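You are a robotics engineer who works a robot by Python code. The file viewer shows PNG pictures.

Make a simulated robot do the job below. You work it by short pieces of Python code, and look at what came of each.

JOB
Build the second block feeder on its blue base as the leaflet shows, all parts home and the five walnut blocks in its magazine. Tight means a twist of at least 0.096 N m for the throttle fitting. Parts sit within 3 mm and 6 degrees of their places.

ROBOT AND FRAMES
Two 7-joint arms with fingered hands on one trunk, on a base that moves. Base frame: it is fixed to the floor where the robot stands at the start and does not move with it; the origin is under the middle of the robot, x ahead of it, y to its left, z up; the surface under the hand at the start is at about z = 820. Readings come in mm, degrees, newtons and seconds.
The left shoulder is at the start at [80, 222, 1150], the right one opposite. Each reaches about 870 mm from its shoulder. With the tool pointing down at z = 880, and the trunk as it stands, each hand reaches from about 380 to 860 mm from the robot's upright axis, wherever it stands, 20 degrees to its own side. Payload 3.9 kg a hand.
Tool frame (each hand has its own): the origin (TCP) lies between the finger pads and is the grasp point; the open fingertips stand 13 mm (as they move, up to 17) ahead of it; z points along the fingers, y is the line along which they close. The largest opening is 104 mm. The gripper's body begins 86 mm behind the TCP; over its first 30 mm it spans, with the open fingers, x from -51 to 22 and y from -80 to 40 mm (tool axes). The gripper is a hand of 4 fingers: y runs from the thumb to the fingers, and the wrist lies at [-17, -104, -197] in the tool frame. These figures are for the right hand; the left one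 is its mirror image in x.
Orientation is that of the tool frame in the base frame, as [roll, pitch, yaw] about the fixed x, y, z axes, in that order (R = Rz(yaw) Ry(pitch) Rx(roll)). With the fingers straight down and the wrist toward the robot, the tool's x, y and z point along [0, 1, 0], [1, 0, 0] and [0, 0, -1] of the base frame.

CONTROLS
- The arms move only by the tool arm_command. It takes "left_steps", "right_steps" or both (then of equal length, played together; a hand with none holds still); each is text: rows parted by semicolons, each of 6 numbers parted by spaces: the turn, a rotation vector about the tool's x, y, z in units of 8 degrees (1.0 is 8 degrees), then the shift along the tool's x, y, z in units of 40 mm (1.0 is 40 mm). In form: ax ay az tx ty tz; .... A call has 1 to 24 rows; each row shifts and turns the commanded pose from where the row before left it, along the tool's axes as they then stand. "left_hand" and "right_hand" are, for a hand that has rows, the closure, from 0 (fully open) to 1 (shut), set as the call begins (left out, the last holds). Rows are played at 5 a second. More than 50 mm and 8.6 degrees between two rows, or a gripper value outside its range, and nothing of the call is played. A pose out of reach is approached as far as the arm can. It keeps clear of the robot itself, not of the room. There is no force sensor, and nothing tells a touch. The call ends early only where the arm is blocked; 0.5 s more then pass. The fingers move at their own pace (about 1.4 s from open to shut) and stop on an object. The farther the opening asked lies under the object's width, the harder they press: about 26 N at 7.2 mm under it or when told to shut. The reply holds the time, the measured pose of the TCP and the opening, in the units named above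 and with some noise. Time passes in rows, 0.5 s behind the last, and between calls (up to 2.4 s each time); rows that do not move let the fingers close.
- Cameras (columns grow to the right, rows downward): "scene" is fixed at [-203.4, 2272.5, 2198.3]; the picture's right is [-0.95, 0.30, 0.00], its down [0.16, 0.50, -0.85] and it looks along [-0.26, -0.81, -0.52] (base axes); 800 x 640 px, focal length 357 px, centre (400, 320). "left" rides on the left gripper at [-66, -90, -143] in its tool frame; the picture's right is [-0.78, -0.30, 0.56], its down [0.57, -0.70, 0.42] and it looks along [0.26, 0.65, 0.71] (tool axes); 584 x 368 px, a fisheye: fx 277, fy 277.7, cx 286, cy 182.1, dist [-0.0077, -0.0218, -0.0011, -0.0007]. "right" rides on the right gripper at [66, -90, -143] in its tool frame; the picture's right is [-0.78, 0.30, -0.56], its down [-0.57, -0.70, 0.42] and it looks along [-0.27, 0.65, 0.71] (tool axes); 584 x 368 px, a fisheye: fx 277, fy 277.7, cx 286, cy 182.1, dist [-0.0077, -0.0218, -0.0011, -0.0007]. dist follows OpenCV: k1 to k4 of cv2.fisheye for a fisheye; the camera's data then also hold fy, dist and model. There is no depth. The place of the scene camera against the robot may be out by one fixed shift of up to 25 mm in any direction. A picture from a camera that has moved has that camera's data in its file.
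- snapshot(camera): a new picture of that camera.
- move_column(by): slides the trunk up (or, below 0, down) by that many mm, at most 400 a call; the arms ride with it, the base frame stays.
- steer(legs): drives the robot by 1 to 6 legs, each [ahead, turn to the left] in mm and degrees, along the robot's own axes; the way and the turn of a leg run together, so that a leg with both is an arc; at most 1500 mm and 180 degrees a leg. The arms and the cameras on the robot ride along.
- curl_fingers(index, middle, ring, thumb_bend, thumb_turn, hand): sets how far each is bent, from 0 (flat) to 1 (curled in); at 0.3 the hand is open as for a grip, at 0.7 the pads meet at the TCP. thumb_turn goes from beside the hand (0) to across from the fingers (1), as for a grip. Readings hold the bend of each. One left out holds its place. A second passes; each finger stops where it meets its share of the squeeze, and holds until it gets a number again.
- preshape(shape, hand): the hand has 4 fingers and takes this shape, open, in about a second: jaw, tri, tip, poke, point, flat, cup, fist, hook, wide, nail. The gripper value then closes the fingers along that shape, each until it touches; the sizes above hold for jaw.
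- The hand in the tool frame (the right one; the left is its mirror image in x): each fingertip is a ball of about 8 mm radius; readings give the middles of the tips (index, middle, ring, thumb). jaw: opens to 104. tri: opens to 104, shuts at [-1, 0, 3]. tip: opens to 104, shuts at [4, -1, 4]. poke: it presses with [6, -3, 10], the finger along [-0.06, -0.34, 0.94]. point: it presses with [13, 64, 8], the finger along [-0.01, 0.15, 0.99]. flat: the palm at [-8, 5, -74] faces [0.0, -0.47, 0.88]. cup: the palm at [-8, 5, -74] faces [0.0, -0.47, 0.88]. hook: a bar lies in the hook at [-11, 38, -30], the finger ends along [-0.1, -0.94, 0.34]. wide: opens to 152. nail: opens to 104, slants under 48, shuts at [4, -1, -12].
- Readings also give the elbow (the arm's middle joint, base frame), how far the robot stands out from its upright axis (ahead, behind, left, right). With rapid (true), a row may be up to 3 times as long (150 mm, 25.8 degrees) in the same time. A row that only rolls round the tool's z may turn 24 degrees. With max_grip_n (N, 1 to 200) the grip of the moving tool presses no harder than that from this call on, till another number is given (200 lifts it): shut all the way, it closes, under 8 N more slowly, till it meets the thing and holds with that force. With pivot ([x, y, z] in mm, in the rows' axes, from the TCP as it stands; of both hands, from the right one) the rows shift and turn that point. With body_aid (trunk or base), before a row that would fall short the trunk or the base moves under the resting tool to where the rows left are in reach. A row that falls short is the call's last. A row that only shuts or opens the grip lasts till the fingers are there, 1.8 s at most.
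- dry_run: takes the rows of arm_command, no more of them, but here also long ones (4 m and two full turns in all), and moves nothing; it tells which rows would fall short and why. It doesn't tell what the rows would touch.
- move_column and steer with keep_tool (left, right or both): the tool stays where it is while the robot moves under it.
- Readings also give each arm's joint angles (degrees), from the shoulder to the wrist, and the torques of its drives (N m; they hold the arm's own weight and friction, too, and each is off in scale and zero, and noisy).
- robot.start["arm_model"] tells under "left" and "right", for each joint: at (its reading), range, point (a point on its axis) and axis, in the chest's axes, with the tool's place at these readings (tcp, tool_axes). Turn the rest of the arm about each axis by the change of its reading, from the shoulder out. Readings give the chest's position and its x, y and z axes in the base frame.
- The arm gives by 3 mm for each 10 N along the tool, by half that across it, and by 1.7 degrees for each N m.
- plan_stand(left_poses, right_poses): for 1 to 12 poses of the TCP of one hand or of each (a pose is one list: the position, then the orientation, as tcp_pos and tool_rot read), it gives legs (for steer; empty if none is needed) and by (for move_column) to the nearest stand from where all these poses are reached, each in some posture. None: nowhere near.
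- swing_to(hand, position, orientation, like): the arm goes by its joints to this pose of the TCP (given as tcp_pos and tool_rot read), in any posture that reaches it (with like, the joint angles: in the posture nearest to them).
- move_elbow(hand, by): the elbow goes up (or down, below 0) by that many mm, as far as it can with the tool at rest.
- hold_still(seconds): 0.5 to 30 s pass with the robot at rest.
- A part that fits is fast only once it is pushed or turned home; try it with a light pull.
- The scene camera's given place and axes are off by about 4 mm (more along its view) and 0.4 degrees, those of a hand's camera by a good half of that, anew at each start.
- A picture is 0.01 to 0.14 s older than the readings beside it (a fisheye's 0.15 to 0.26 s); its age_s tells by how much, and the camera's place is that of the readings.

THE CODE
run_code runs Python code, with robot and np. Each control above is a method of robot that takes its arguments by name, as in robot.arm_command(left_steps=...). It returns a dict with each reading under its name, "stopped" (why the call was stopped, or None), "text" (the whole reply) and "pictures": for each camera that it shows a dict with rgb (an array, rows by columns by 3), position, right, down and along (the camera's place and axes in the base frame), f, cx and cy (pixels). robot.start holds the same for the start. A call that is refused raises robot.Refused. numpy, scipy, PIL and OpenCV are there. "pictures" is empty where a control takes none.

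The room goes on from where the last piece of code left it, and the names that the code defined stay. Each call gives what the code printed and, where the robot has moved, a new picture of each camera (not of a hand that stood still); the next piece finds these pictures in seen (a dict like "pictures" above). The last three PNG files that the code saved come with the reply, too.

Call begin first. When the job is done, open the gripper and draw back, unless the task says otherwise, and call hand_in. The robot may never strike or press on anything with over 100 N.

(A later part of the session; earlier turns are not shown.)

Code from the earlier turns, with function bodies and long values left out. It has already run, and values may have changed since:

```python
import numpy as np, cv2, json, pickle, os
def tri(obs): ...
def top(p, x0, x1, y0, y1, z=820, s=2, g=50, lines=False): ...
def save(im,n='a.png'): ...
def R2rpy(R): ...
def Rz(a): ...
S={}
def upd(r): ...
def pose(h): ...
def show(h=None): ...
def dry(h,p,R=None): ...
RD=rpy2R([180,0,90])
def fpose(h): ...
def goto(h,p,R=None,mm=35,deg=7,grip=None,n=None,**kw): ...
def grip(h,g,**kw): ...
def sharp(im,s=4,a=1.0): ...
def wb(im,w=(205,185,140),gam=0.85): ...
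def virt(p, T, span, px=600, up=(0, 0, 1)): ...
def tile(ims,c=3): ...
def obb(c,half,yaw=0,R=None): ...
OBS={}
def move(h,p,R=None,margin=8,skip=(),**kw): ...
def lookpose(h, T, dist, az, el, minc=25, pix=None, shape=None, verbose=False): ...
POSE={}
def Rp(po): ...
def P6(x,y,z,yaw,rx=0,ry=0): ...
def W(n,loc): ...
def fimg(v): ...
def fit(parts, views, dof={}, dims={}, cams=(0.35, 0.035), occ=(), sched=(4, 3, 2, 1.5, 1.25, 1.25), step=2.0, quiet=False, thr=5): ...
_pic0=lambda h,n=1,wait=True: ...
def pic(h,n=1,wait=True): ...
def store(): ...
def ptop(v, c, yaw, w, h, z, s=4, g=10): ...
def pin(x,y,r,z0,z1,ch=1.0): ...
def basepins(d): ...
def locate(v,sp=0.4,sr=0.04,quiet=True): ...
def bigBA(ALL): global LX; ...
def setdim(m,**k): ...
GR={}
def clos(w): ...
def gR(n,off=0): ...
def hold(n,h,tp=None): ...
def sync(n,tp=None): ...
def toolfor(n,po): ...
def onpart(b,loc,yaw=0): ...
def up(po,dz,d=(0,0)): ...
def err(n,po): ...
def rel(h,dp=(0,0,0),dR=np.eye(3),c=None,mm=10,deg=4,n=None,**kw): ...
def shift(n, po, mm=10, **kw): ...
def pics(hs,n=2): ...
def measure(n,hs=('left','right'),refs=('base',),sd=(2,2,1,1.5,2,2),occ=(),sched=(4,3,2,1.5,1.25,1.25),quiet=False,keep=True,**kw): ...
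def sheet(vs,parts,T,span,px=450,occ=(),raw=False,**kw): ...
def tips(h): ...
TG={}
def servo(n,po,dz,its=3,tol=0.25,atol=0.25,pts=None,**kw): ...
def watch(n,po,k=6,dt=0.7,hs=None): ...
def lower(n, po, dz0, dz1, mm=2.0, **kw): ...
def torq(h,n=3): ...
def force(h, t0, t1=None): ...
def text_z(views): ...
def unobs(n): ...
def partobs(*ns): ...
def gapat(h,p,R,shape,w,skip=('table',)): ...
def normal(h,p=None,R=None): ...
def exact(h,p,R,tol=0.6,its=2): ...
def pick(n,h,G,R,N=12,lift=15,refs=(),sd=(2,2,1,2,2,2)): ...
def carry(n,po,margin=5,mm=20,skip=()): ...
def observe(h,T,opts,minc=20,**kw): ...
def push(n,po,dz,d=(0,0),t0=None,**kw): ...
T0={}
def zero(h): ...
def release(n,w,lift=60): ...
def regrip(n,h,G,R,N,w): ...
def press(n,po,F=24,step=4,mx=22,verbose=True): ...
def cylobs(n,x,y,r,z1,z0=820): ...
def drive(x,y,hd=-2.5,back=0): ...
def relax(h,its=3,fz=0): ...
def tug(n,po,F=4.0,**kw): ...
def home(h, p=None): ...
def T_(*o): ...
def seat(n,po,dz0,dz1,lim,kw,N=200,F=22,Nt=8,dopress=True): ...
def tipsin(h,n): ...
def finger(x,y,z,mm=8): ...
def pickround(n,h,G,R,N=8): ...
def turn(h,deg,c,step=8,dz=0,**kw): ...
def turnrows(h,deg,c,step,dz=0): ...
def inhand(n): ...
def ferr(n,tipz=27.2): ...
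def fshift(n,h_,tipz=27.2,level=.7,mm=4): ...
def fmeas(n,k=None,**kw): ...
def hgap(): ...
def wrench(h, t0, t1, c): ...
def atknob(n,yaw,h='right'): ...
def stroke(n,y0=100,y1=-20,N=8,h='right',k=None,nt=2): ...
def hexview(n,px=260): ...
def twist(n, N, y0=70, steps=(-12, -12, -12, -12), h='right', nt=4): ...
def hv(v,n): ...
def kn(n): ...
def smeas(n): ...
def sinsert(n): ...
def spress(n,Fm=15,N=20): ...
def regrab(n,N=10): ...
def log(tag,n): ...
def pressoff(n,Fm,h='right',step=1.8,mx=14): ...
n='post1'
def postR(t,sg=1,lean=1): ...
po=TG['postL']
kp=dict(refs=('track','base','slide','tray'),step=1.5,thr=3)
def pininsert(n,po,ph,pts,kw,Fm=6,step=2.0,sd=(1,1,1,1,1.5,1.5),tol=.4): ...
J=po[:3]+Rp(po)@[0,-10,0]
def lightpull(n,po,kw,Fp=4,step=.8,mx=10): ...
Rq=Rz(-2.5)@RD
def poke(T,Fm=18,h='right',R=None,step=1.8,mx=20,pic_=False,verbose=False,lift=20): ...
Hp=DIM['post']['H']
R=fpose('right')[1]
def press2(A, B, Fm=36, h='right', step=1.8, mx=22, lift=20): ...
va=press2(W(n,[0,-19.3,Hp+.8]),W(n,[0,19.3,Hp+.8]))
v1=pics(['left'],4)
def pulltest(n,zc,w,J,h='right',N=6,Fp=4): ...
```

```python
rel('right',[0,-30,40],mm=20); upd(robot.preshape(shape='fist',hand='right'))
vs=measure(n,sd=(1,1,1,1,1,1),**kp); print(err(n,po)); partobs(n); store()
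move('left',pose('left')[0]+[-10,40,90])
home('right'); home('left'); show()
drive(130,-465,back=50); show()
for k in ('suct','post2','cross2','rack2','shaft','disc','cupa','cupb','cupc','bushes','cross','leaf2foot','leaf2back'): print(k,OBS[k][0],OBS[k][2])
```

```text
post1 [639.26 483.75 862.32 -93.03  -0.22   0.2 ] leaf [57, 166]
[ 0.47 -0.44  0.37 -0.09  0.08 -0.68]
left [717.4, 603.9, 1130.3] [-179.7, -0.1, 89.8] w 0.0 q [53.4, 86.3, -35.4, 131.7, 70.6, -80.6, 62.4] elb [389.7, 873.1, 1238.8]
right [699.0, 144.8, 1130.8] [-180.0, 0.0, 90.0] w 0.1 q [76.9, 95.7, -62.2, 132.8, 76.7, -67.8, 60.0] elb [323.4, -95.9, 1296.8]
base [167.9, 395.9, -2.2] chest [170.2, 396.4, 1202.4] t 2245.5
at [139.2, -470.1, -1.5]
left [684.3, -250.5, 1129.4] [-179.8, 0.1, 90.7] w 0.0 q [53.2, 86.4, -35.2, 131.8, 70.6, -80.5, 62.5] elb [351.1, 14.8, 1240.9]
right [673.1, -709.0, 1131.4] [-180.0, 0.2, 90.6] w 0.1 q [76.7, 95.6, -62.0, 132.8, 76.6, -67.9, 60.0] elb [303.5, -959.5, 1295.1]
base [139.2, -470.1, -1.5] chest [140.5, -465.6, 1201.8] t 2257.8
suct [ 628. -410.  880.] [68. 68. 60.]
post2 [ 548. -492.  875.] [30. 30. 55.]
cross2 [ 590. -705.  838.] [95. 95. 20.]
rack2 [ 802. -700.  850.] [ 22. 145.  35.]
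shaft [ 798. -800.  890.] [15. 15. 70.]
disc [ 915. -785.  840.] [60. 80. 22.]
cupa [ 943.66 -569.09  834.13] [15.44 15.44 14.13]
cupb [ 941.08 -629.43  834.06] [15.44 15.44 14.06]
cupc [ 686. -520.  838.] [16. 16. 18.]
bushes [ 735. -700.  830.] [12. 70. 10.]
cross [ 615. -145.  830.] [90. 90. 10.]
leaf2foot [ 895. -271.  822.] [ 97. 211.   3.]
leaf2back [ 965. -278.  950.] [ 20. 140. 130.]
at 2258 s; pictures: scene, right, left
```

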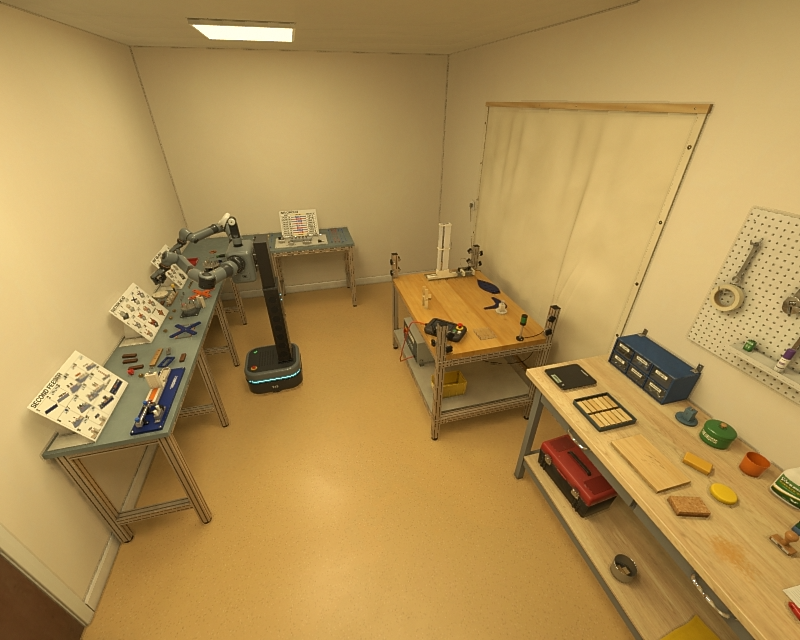

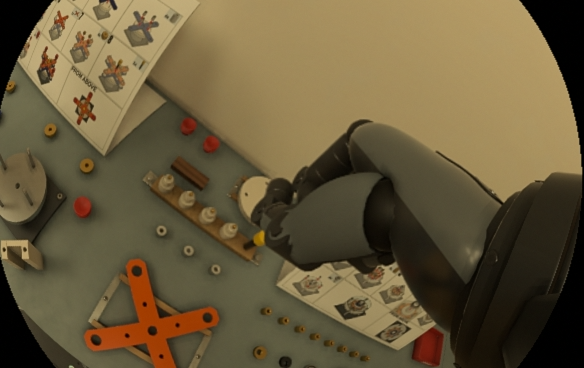

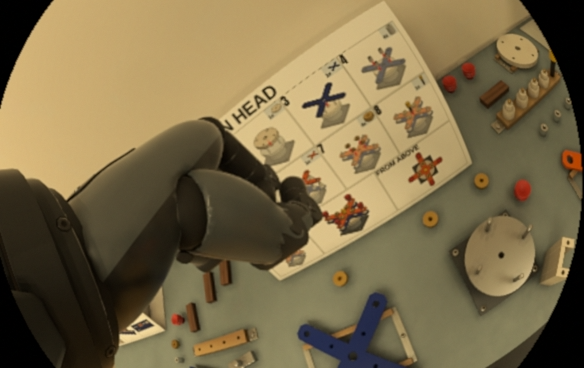

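```python
n='post2'; T=np.array([548,-492,875.]); VP=[]
for h,o in [('right',[(200,230,60),(220,240,60)]),('right',[(220,265,40),(240,270,45)])]:
    if observe(h,T,o,minc=30): VP+=[pic(h,3)]
move('right',[680,-700,1080],Rz(0)@RD)
for h,o in [('left',[(220,130,65),(240,130,65)])]:
    if observe(h,T,o,minc=30): VP+=[pic(h,3)]
save(tile([wb(top(v,480,620,-560,-420,909,3,20)) for v in VP]+[wb(virt(v,T,220,420)['rgb']) for v in VP],3))
```

```text
observer at 220 240 60 [63.9, 73.4, -78.3, 135.4, 61.9, -61.1, 25.0]
observer at 220 265 40 [55.2, 76.3, -74.0, 121.9, 102.5, -26.0, -19.9]
observer at 220 130 65 [55.5, 55.5, -65.1, 133.9, 51.2, -53.8, -1.2]
at 2269 s; pictures: scene, right, left, a.png
```

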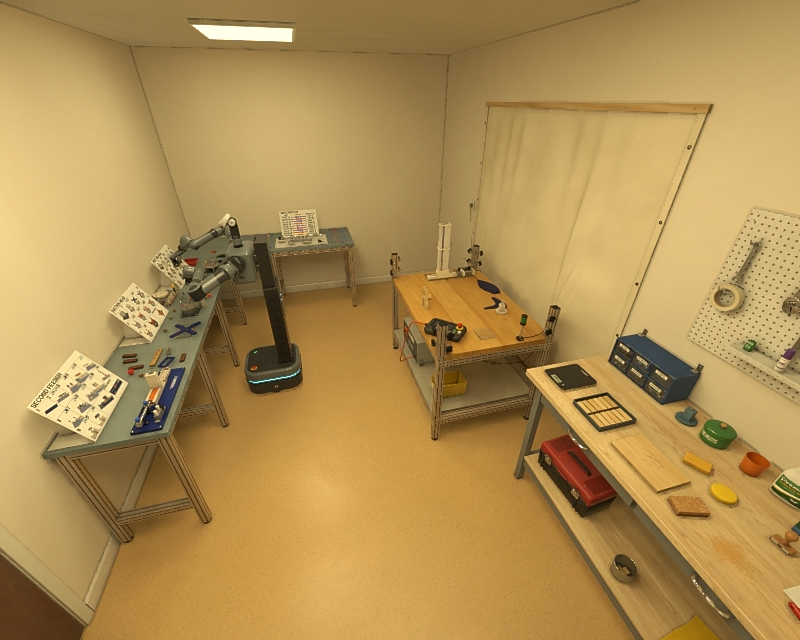

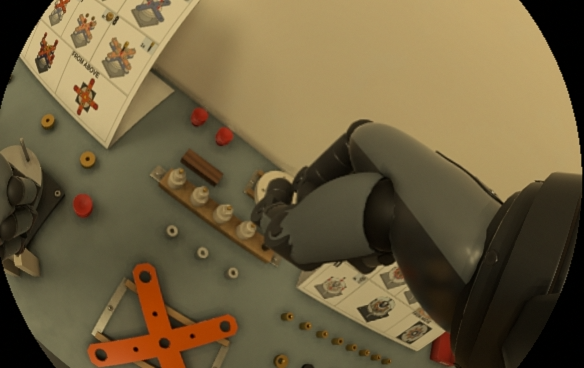

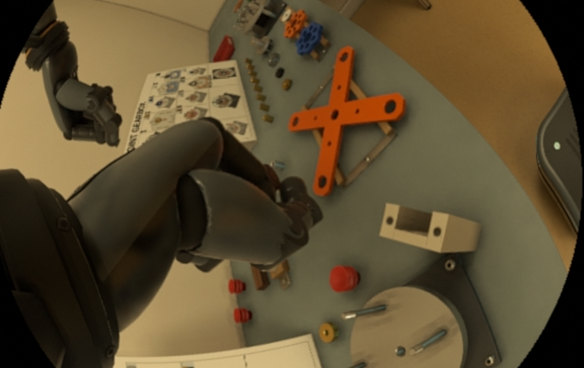

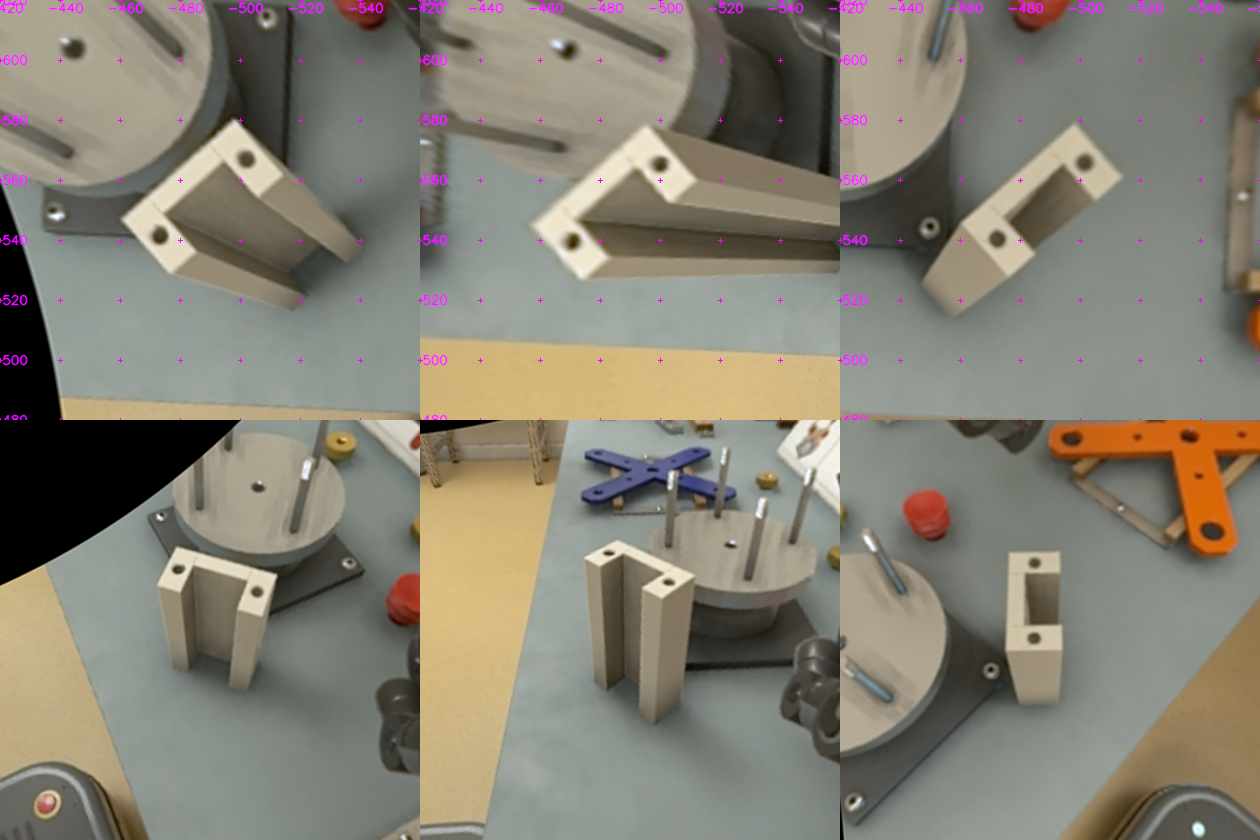

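```python
POSE[n]=P6(553.7,-486.5,820,-138.7)
fit([n],VP,dof={n:(2,2,.5,2,0,0)},step=1.2,thr=3,cams=(.7,.1))
q=[virt(v,T,220,420) for v in VP]
for a,b in [((199,None),(672,472)),((308,462),(763,500))]:
    pass
# pin tops from the two right-hand views and the left one
obs=[[(q[0],(308,42)),(q[1],(343,80)),(q[2],(28,115))]]
for o in obs: print(tri(o))
X=tri([(q[0],(258,67)),(q[1],(311,124))]); print('disc centre',X)
X=tri([(q[0],(199,88)),(q[1],(250,124)),(q[2],(47,277))]); print('pin foot',X)
X=tri([(q[0],(296,110)),(q[1],(329,157)),(q[2],(62,170))]); print('pin foot',X)
sheet(VP,[n],T,150,px=450)
```

```text
post2 [ 552.97 -487.5   820.29 -138.7     0.      0.  ] sd [0.43 0.44 0.33 0.11 0.   0.  ] n 1650 inl 0.86
(array([ 621.76, -457.5 ,  927.15]), [3.251491730518571, 2.141297508369338, 1.8407876908476892])
disc centre (array([ 621.23, -422.62,  884.02]), [0.9217234945566184, 0.8789257804562162])
pin foot (array([ 582.97, -413.82,  879.49]), [3.085906181734724, 1.9977456749820903, 1.9267286620241468])
pin foot (array([ 623.3 , -457.91,  879.38]), [4.525744501813727, 2.7606426766569694, 2.9140915576122364])
at 2269 s; pictures: a.png
```

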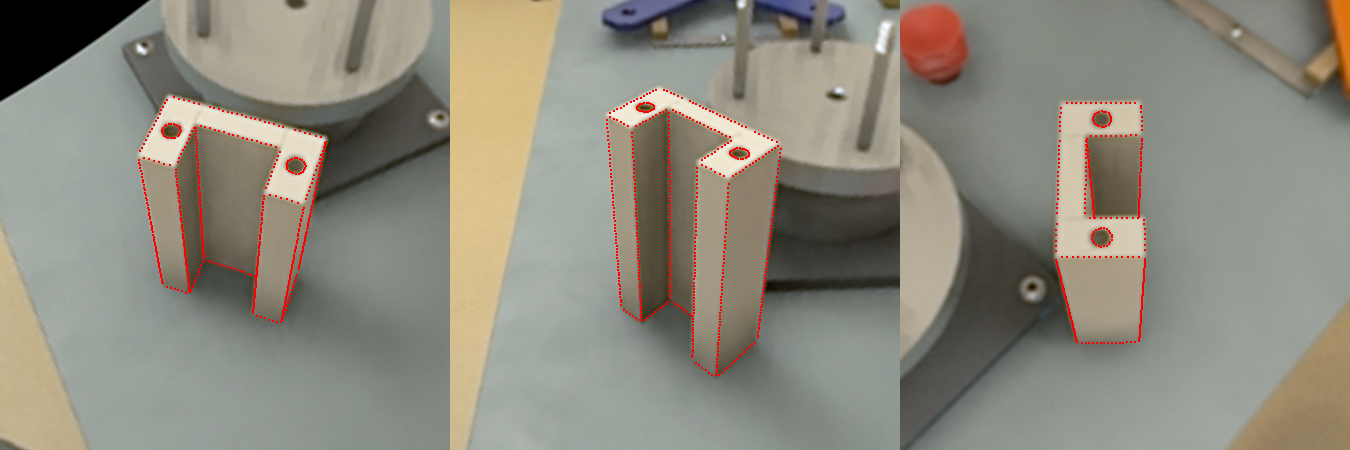

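```python
del OBS['suct']; del OBS['post2']
cylobs('suct',622,-419,56,886); 
for i,(x,y) in enumerate([(622,-458),(583,-415),(661,-422),(625,-380)]): cylobs('suct#%d'%i,x,y,7,933)
OBS['suct#9']=obb([622,-419,825],[62,62,6],-2)
partobs(n)
move('left',[640,-250,1100],Rz(0)@RD)
R=Rp(POSE[n])@Rz(-90-8.5)@RD; print(R2rpy(RD.T@R))
G=W(n,[-1.5,0,77])-R@np.array([4.4,-1.2,3.5])
print(gapat('right',G,R,'tip',66,skip=(n,)),gapat('right',G,R,'tip',66))
move('right',[600,-600,1050],Rz(55)@RD)
move('right',G+[0,0,100],R)
upd(robot.preshape(shape='tip',hand='right')); grip('right',clos(68),max_grip_n=12); upd(robot.hold_still(seconds=1.5))
move('right',G+[0,0,45],R,mm=15)
vs=measure(n,['right'],refs=(),sd=(1.5,1.5,.1,.7,0,0),thr=3,step=1.2,cams=None); tips('right'); show('right')
sheet(vs,[n],W(n,[0,0,70]),150,px=450,raw=True)
```

```text
[  -0.     0.  -122.8]
(16.3, 'suct#1') (6.9, 'post2#1')
post2 [ 553.03 -488.14  820.28 -138.7     0.      0.  ] leaf [0]
right w 67.8 [[10.2, 39.7, 3.7], [-10.8, -3.9, -46.5], [-29.7, -7.6, -54.1], [0.3, -43.9, 3.0]] [0.45, 0.93, 0.95, 0.43, 0.99]
right [557.0, -484.2, 946.5] [-179.5, -0.2, -147.2] w 67.8 q [68.0, 54.4, -66.4, 117.3, 112.4, -66.9, -55.0] elb [455.9, -865.7, 1180.7]
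base [139.2, -470.1, -1.5] chest [141.5, -465.6, 1198.3] t 2281.7
at 2282 s; pictures: scene, right, left, a.png
```

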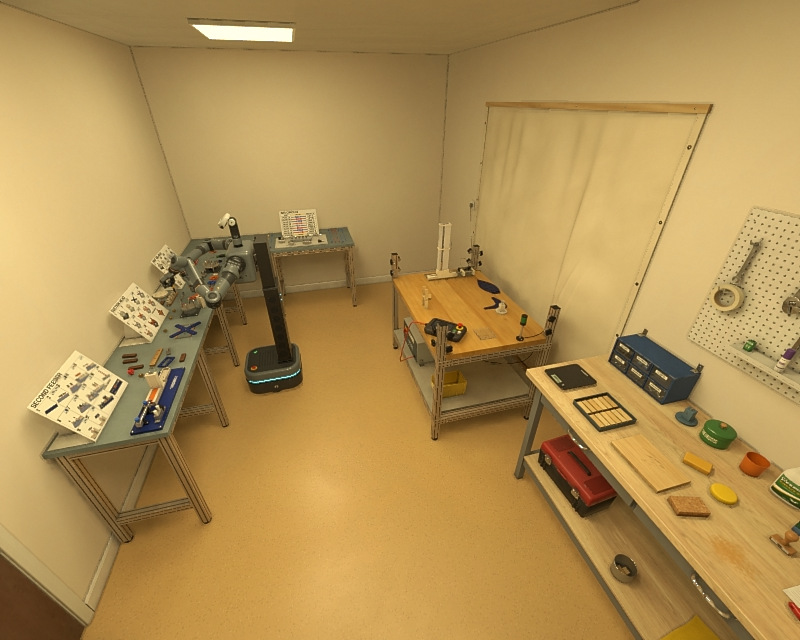

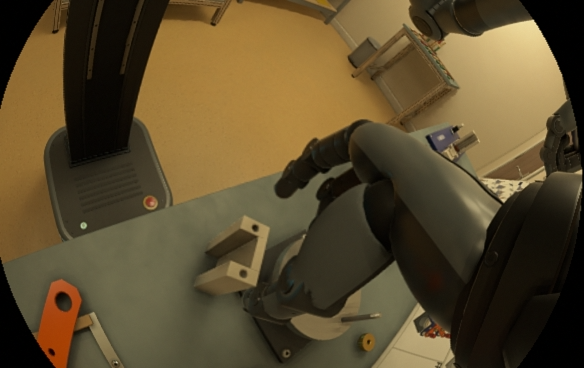

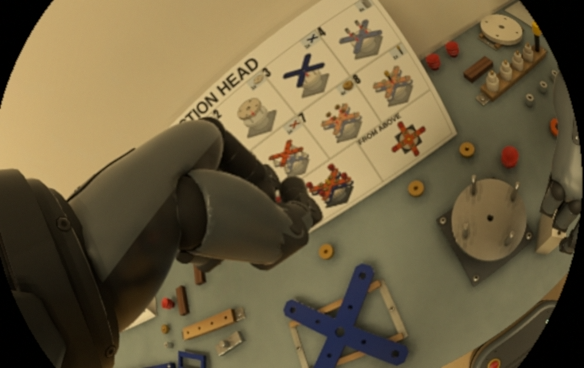

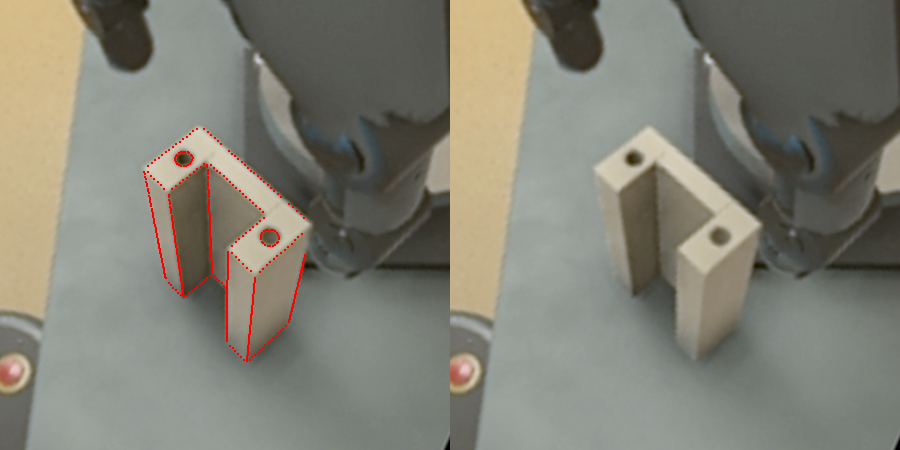

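```python
G=W(n,[-1.5,0,77])-R@np.array([4.4,-1.6,3.5])
goto('right',G+[0,0,15],R,mm=12); exact('right',G+[0,0,15],R); goto('right',G,R,mm=6); print(fpose('right')[0]-G)
grip('right',1.0,max_grip_n=12); upd(robot.hold_still(seconds=.7)); tips('right'); hold(n,'right'); unobs(n)
rel('right',[0,0,15],mm=5)
vs=measure(n,['right'],refs=(),sd=(1,1,1,1,1.5,1.5),thr=3,step=1.2,cams=None)
rel('right',[0,0,120],mm=15); v2=pics(['right'])
sheet(vs,[n],W(n,[0,0,70]),150,px=450,raw=True); show('right')
```

```text
[ 1.22 -0.18  0.11]
right w 43.7 [[9.2, 27.2, 4.3], [-10.9, -2.4, -55.6], [-29.6, -5.8, -63.1], [-0.8, -33.2, 3.3]] [0.55, 1.0, 1.0, 0.53, 1.0]
post2 [ 554.31 -490.06  835.07 -137.79   -0.41   -0.84] leaf [0] in hand [ 6.68 -2.87 80.84]
right [558.6, -484.2, 1036.2] [-180.0, 0.1, -147.2] w 43.7 q [74.4, 57.5, -59.2, 118.1, 121.6, -72.7, -51.4] elb [454.7, -865.4, 1218.5]
base [139.2, -470.1, -1.5] chest [139.8, -466.8, 1200.7] t 2291.4
at 2291 s; pictures: scene, right, a.png
```

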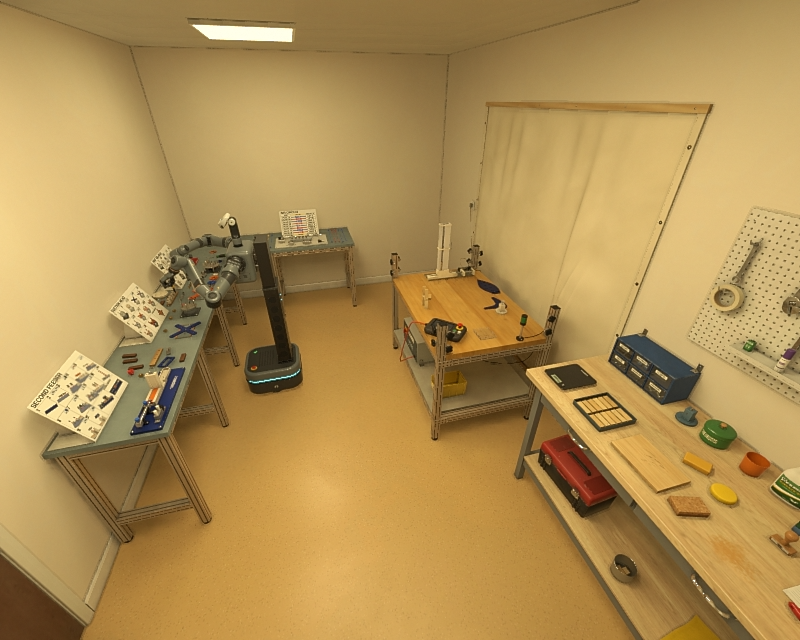

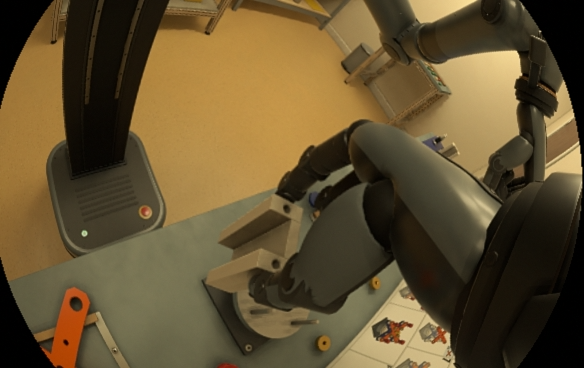

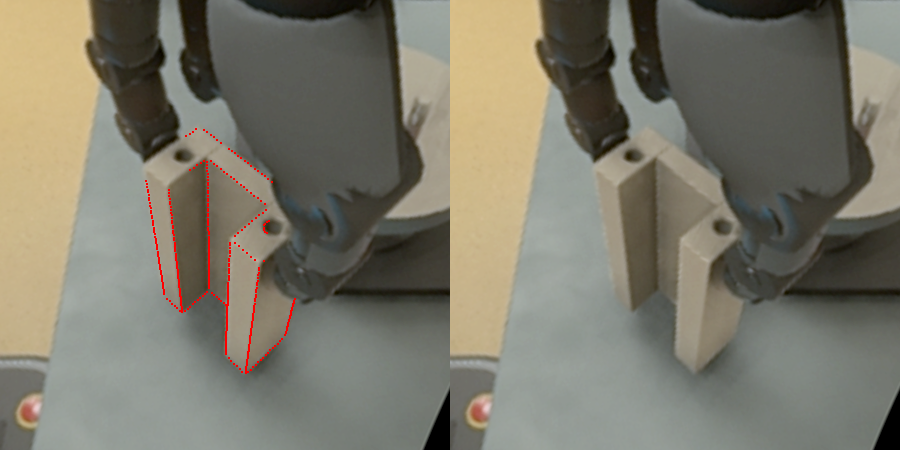

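```python
move('right',[610,-620,1090],Rz(55)@RD,mm=20,deg=5)
move('right',[670,-700,1130],Rz(-5)@RD,mm=20,deg=5)
vs=measure(n,['right'],refs=(),sd=(1,1,1,1,1.5,1.5),thr=3,step=1.2,cams=None); tips('right')
home('left')
drive(165,430,back=50); show()
vs=measure(n,['right'],refs=(),sd=(1,1,1,1,1.5,1.5),thr=3,step=1.2,cams=None); tips('right')
sheet(vs,[n],W(n,[0,0,70]),150,px=450,raw=True)
```

```text
post2 [ 668.04 -693.95 1048.26   94.82   -0.19   -0.85] leaf [0] in hand [ 6.72 -3.03 80.93]
right w 43.7 [[9.2, 27.2, 4.3], [-11.5, -2.8, -57.1], [-30.3, -5.0, -63.6], [-0.1, -32.6, 3.1]] [0.55, 1.0, 1.0, 0.53, 1.0]
at [168.6, 430.5, -2.5]
left [713.5, 636.4, 1128.8] [-179.9, 0.2, 89.3] w 0.0 q [39.4, 60.7, -14.3, 129.4, 56.1, -102.1, 52.7] elb [430.2, 873.9, 1117.9]
right [692.6, 189.1, 1128.4] [-179.7, 0.3, 84.1] w 42.5 q [74.5, 92.2, -57.9, 133.4, 74.2, -74.8, 67.5] elb [337.4, -58.5, 1283.1]
base [168.6, 430.5, -2.5] chest [166.7, 431.9, 1195.5] t 2312.1
post2 [ 690.2   196.32 1048.28   94.46    0.44   -0.65] leaf [106] in hand [ 6.02 -3.12 80.38]
right w 42.5 [[9.2, 27.2, 4.3], [-11.5, -2.8, -57.1], [-30.3, -5.0, -63.6], [-0.5, -31.8, 1.7]] [0.55, 1.0, 1.0, 0.53, 1.0]
at 2313 s; pictures: scene, right, left, a.png
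```

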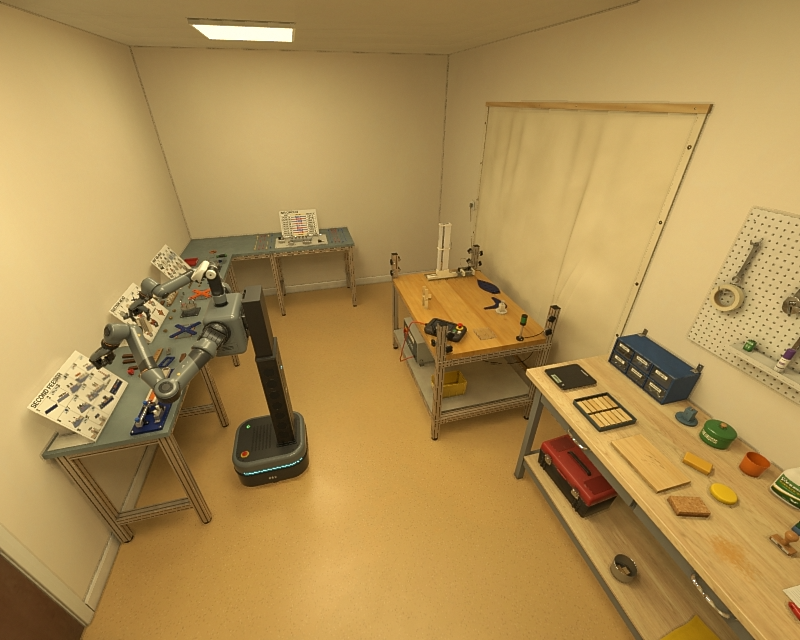

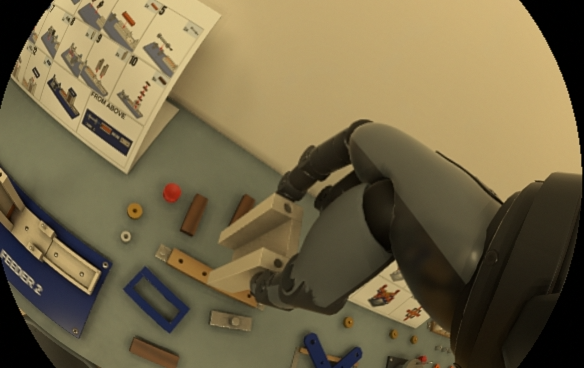

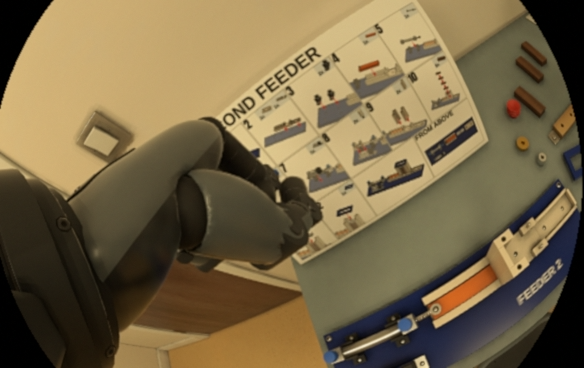

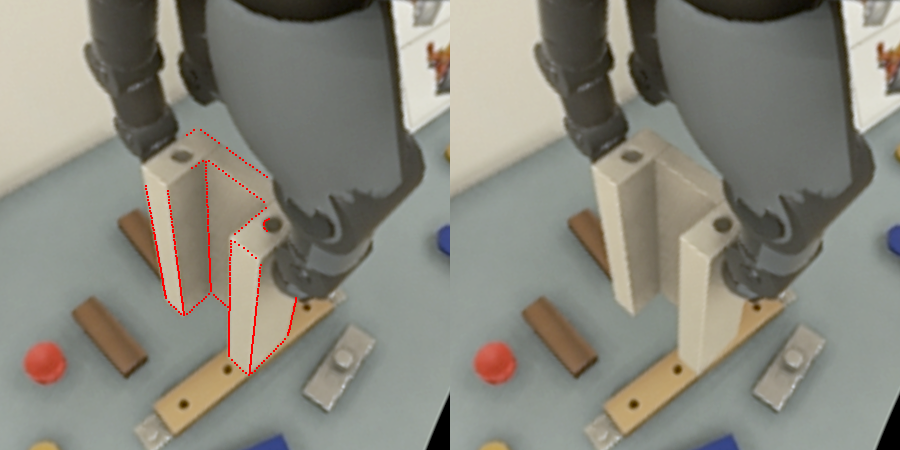

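```python
po=TG['postR']; Tc=po[:3]+[0,0,30]
carry(n,up(po,110,(0,-40)),margin=15); carry(n,up(po,60),margin=15,mm=15); carry(n,up(po,28),margin=10,mm=12)
move('left',[660,640,1060],Rz(-10)@RD)
observe('left',Tc,[(190,160,18),(200,155,20),(210,150,22),(220,145,25)])
kp=dict(refs=('track','base','slide','tray','post1'),step=1.5,thr=3)
vs=measure(n,sd=(2,2,1.5,1.5,2,2),sched=(6,4,3,2,1.5,1.25),**kp); print(err(n,po))
sheet(vs,[n,'track','post1'],Tc+[0,0,25],190,px=600); show(); print(hgap())
```

```text
no observer pose
post2 [637.49 416.86 889.17  86.46   0.07  -0.58] leaf [151, 117] in hand [ 7.09 -2.86 80.93]
[ 0.68 -0.46 27.36 -0.07 -0.46 -1.2 ]
left [659.3, 639.4, 1061.0] [179.9, 0.2, 80.1] w 0.0 q [17.6, 62.1, -6.2, 142.0, 53.6, -92.8, 45.7] elb [355.9, 896.1, 1074.1]
right [637.9, 410.4, 970.9] [179.7, 0.9, 77.2] w 42.8 q [76.7, 46.7, -82.6, 131.6, 44.3, -96.1, 111.6] elb [502.6, 71.5, 1191.9]
base [168.6, 430.5, -2.4] chest [168.4, 432.6, 1194.9] t 2319.4
80.5
at 2319 s; pictures: scene, right, left, a.png
```

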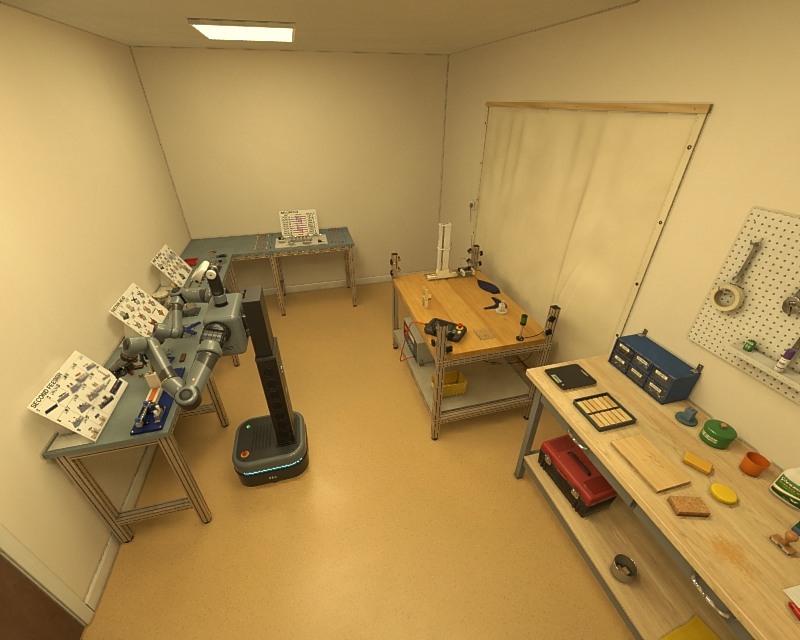

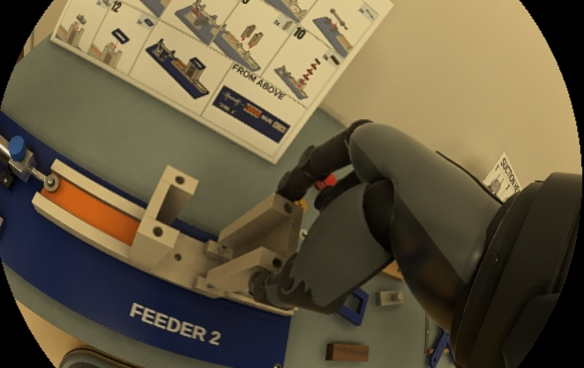

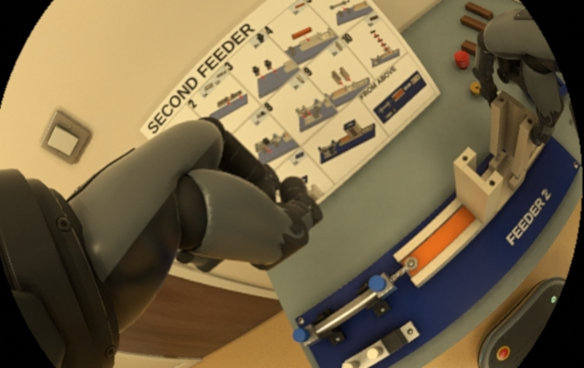

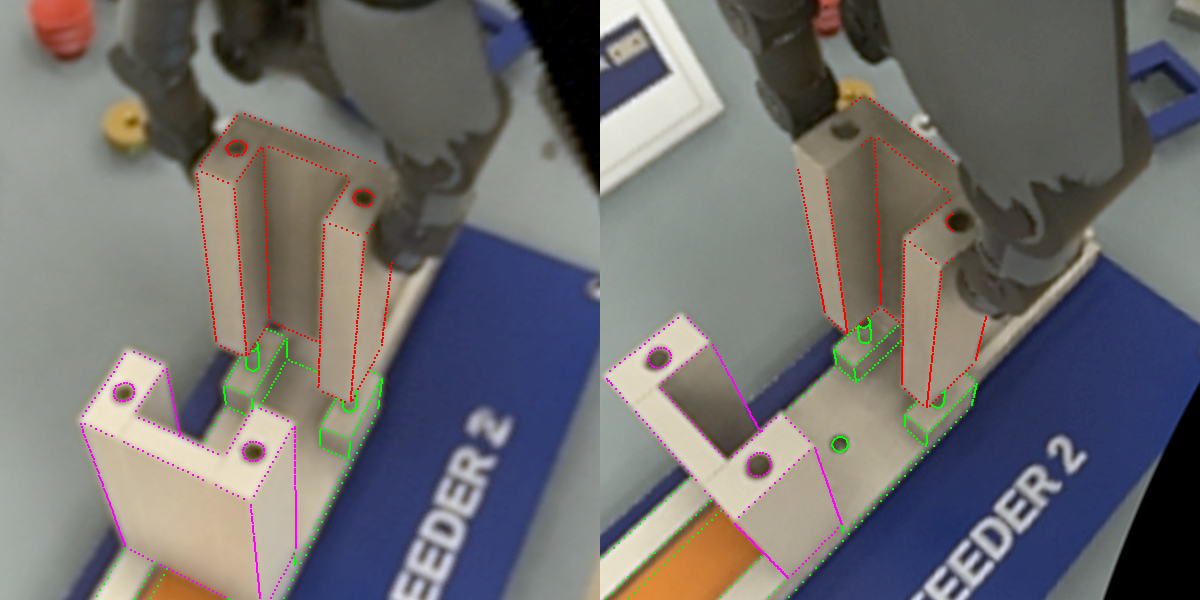

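```python
import itertools,time
t0=time.time(); good=[]
for d,az,el in itertools.product((200,240),(180,165,150),(5,15)):
    for px in [(.45,-.15),(.7,.1),(.75,.4),(.6,-.4)]:
        b=lookpose('left',Tc,d,az,el,minc=20,pix=px)
        if b is not None: good.append((d,az,el,px,b)); print(d,az,el,px,b[0].round(0),R2rpy(b[1]).round(0))
print(time.time()-t0)
```

```text
200 180 5 (0.45, -0.15) [591. 506. 882.] [130.   3.  99.]
200 180 5 (0.7, 0.1) [585. 518. 899.] [117.  20. 103.]
200 180 5 (0.75, 0.4) [590. 348. 975.] [118. -87.  69.]
200 180 5 (0.6, -0.4) [568. 537. 887.] [133.  -8. 110.]
200 180 15 (0.45, -0.15) [579. 488. 850.] [147.  29. 109.]
200 180 15 (0.7, 0.1) [581. 516. 885.] [132.  30. 112.]
200 180 15 (0.75, 0.4) [583. 520. 899.] [122.  44. 111.]
200 180 15 (0.6, -0.4) [562. 531. 873.] [147.   1. 111.]
200 165 5 (0.75, 0.4) [611. 503. 966.] [102.   1.  79.]
200 165 5 (0.6, -0.4) [600. 549. 872.] [135.  -1.  95.]
200 165 15 (0.7, 0.1) [602. 522. 866.] [138.  41. 103.]
200 165 15 (0.75, 0.4) [612. 531. 901.] [121.  43.  95.]
200 165 15 (0.6, -0.4) [588. 542. 858.] [150.   8.  99.]
200 150 5 (0.75, 0.4) [624. 486. 985.] [101. -15.  63.]
200 150 5 (0.6, -0.4) [638. 555. 889.] [133.  -9.  80.]
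200 150 15 (0.6, -0.4) [639. 555. 901.] [142. -12.  78.]
240 180 5 (0.45, -0.15) [551. 506. 885.] [130.   3.  99.]
240 180 5 (0.7, 0.1) [547. 514. 929.] [114.   6. 101.]
240 180 5 (0.75, 0.4) [549. 495. 968.] [102.   3.  94.]
240 180 5 (0.6, -0.4) [529. 537. 890.] [133.  -8. 110.]
240 180 15 (0.45, -0.15) [546. 499. 880.] [143.  15. 104.]
240 180 15 (0.7, 0.1) [542. 516. 895.] [132.  30. 112.]
240 180 15 (0.75, 0.4) [551. 519. 936.] [116.  30. 104.]
240 180 15 (0.6, -0.4) [523. 531. 883.] [147.   1. 111.]
240 165 5 (0.45, -0.15) [575. 522. 873.] [132.  11.  85.]
240 165 5 (0.7, 0.1) [575. 538. 910.] [116.  16.  87.]
240 165 5 (0.75, 0.4) [572. 514. 970.] [102.   1.  79.]
240 165 5 (0.6, -0.4) [565. 561. 907.] [130. -15.  95.]
240 165 15 (0.45, -0.15) [565. 515. 867.] [145.  24.  92.]
240 165 15 (0.7, 0.1) [565. 532. 876.] [138.  41. 103.]
240 165 15 (0.75, 0.4) [581. 537. 938.] [116.  29.  88.]
240 165 15 (0.6, -0.4) [561. 560. 897.] [144.  -6.  95.]
240 150 5 (0.45, -0.15) [607. 536. 883.] [130.   5.  69.]
240 150 5 (0.7, 0.1) [609. 548. 917.] [115.  12.  72.]
240 150 5 (0.75, 0.4) [599. 525. 972.] [101.  -0.  64.]
240 150 5 (0.6, -0.4) [598. 571. 862.] [138.   5.  81.]
240 150 15 (0.45, -0.15) [597. 533. 875.] [144.  18.  75.]
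240 150 15 (0.7, 0.1) [608. 550. 907.] [130.  24.  79.]
240 150 15 (0.75, 0.4) [615. 546. 940.] [116.  28.  73.]
240 150 15 (0.6, -0.4) [595. 573. 881.] [147.   1.  81.]
6.586779356002808
at 2319 s; pictures: none, as the robot has not moved
```

```python
b=[g for g in good if g[:4]==(200,180,5,(.6,-.4))][0][4]
move('left',b[0]+[10,70,110],b[1]); move('left',b[0]+[0,15,5],b[1],mm=20)
vs=measure(n,sd=(2,2,1.5,1.5,2,2),**kp); print(err(n,po))
sheet(vs,[n,'track','post1'],Tc+[0,20,25],190,px=600); show(); print(hgap())
```

```text
DRY: left hand would fall short: row 2, 3, 4, 5, 6, 7 (row 2: the arm would meet the robot's body; short by 4.0 mm and 2.0 degrees; another posture of the arm reaches the last pose; with body_aid the robot looks for a place from which the rows are in reach)
Traceback (most recent call last):
  File "code191", line 2, in <module>
    move('left',b[0]+[10,70,110],b[1]); move('left',b[0]+[0,15,5],b[1],mm=20)
    ~~~~^^^^^^^^^^^^^^^^^^^^^^^^^^^^^^
Exception: out of reach
at 2319 s; pictures: scene
```

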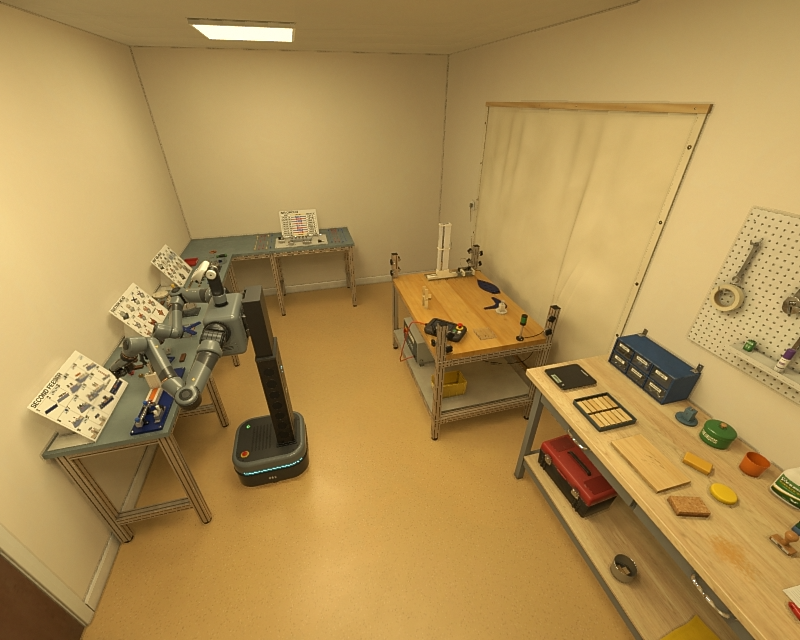

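```python
rel('right',[0,0,30],mm=10)
upd(robot.steer(legs=[[-70,0]],keep_tool='both')); upd(robot.move_column(by=40,keep_tool='both')); show()
for g in good:
    if g[2]==5 or g[0]==200:
        print(g[:4],dry('left',g[4][0],g[4][1]).split('\n')[0][:90])
```

```text
left [659.0, 640.1, 1060.7] [179.9, 0.2, 80.2] w 0.0 q [25.1, 58.8, -18.5, 127.9, 47.1, -85.0, 41.8] elb [315.3, 881.0, 1110.9]
right [638.2, 409.8, 999.8] [179.9, 0.9, 77.2] w 42.7 q [77.7, 44.9, -83.2, 118.7, 44.5, -87.9, 104.3] elb [436.3, 84.7, 1228.5]
base [96.6, 433.2, -2.3] chest [98.0, 435.5, 1234.7] t 2323.8
(200, 180, 5, (0.45, -0.15)) every row is in reach
(200, 180, 5, (0.7, 0.1)) every row is in reach
(200, 180, 5, (0.75, 0.4)) every row is in reach
(200, 180, 5, (0.6, -0.4)) every row is in reach
(200, 180, 15, (0.45, -0.15)) every row is in reach
(200, 180, 15, (0.7, 0.1)) every row is in reach
(200, 180, 15, (0.75, 0.4)) every row is in reach
(200, 180, 15, (0.6, -0.4)) every row is in reach
(200, 165, 5, (0.75, 0.4)) every row is in reach
(200, 165, 5, (0.6, -0.4)) every row is in reach
(200, 165, 15, (0.7, 0.1)) every row is in reach
(200, 165, 15, (0.75, 0.4)) every row is in reach
(200, 165, 15, (0.6, -0.4)) every row is in reach
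(200, 150, 5, (0.75, 0.4)) every row is in reach
(200, 150, 5, (0.6, -0.4)) every row is in reach
(200, 150, 15, (0.6, -0.4)) every row is in reach
(240, 180, 5, (0.45, -0.15)) every row is in reach
(240, 180, 5, (0.7, 0.1)) every row is in reach
(240, 180, 5, (0.75, 0.4)) every row is in reach
(240, 180, 5, (0.6, -0.4)) every row is in reach
(240, 165, 5, (0.45, -0.15)) every row is in reach
(240, 165, 5, (0.7, 0.1)) every row is in reach
(240, 165, 5, (0.75, 0.4)) every row is in reach
(240, 165, 5, (0.6, -0.4)) every row is in reach
(240, 150, 5, (0.45, -0.15)) every row is in reach
(240, 150, 5, (0.7, 0.1)) every row is in reach
(240, 150, 5, (0.75, 0.4)) every row is in reach
(240, 150, 5, (0.6, -0.4)) every row is in reach
at 2324 s; pictures: scene, right
```

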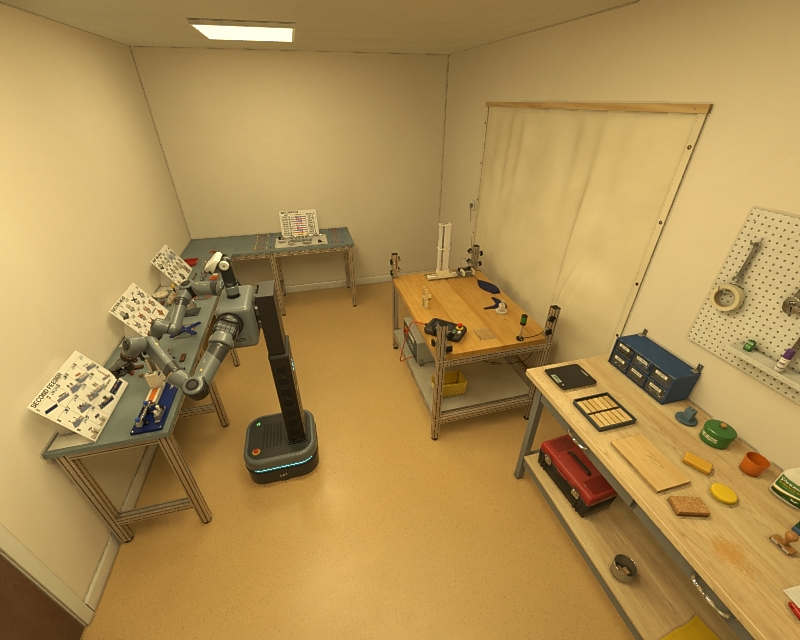

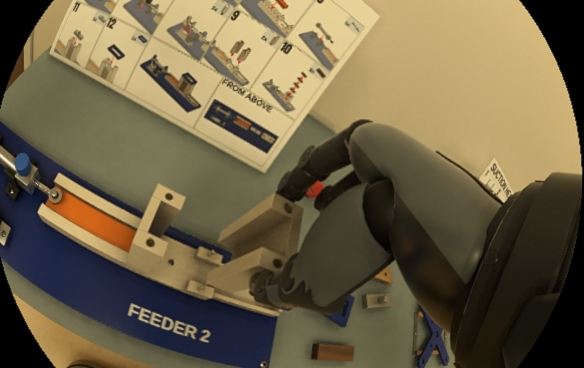

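```python
b=[g for g in good if g[:4]==(200,180,5,(.45,-.15))][0][4]
OBSP=(b[0]+[-5,40,5],b[1])
move('left',OBSP[0]+[0,40,110],b[1]); move('left',OBSP[0],b[1],mm=20)
sync(n); carry(n,up(po,28),margin=10,mm=12)
vs=measure(n,sd=(2,2,1.5,1.5,2,2),**kp); print(err(n,po))
sheet(vs,[n,'track','post1'],Tc+[0,20,25],190,px=600); show(); print(hgap())
```

```text
post2 [636.63 415.94 890.28  88.09   0.03   0.34] leaf [47, 120] in hand [ 6.9  -3.17 80.35]
[-0.27  0.36 28.48 -0.1   0.46  0.43]
left [586.0, 545.8, 886.9] [130.6, 3.4, 99.2] w 0.0 q [-7.2, 34.7, -50.9, 108.0, -77.4, -62.8, 107.2] elb [165.1, 802.1, 983.7]
right [638.1, 410.7, 971.2] [179.9, 1.5, 78.7] w 42.7 q [75.4, 43.6, -85.7, 116.9, 41.0, -85.6, 103.8] elb [437.3, 84.2, 1217.8]
base [96.6, 433.2, -2.3] chest [98.1, 435.4, 1234.9] t 2329.0
106.5
at 2329 s; pictures: scene, right, left, a.png
```

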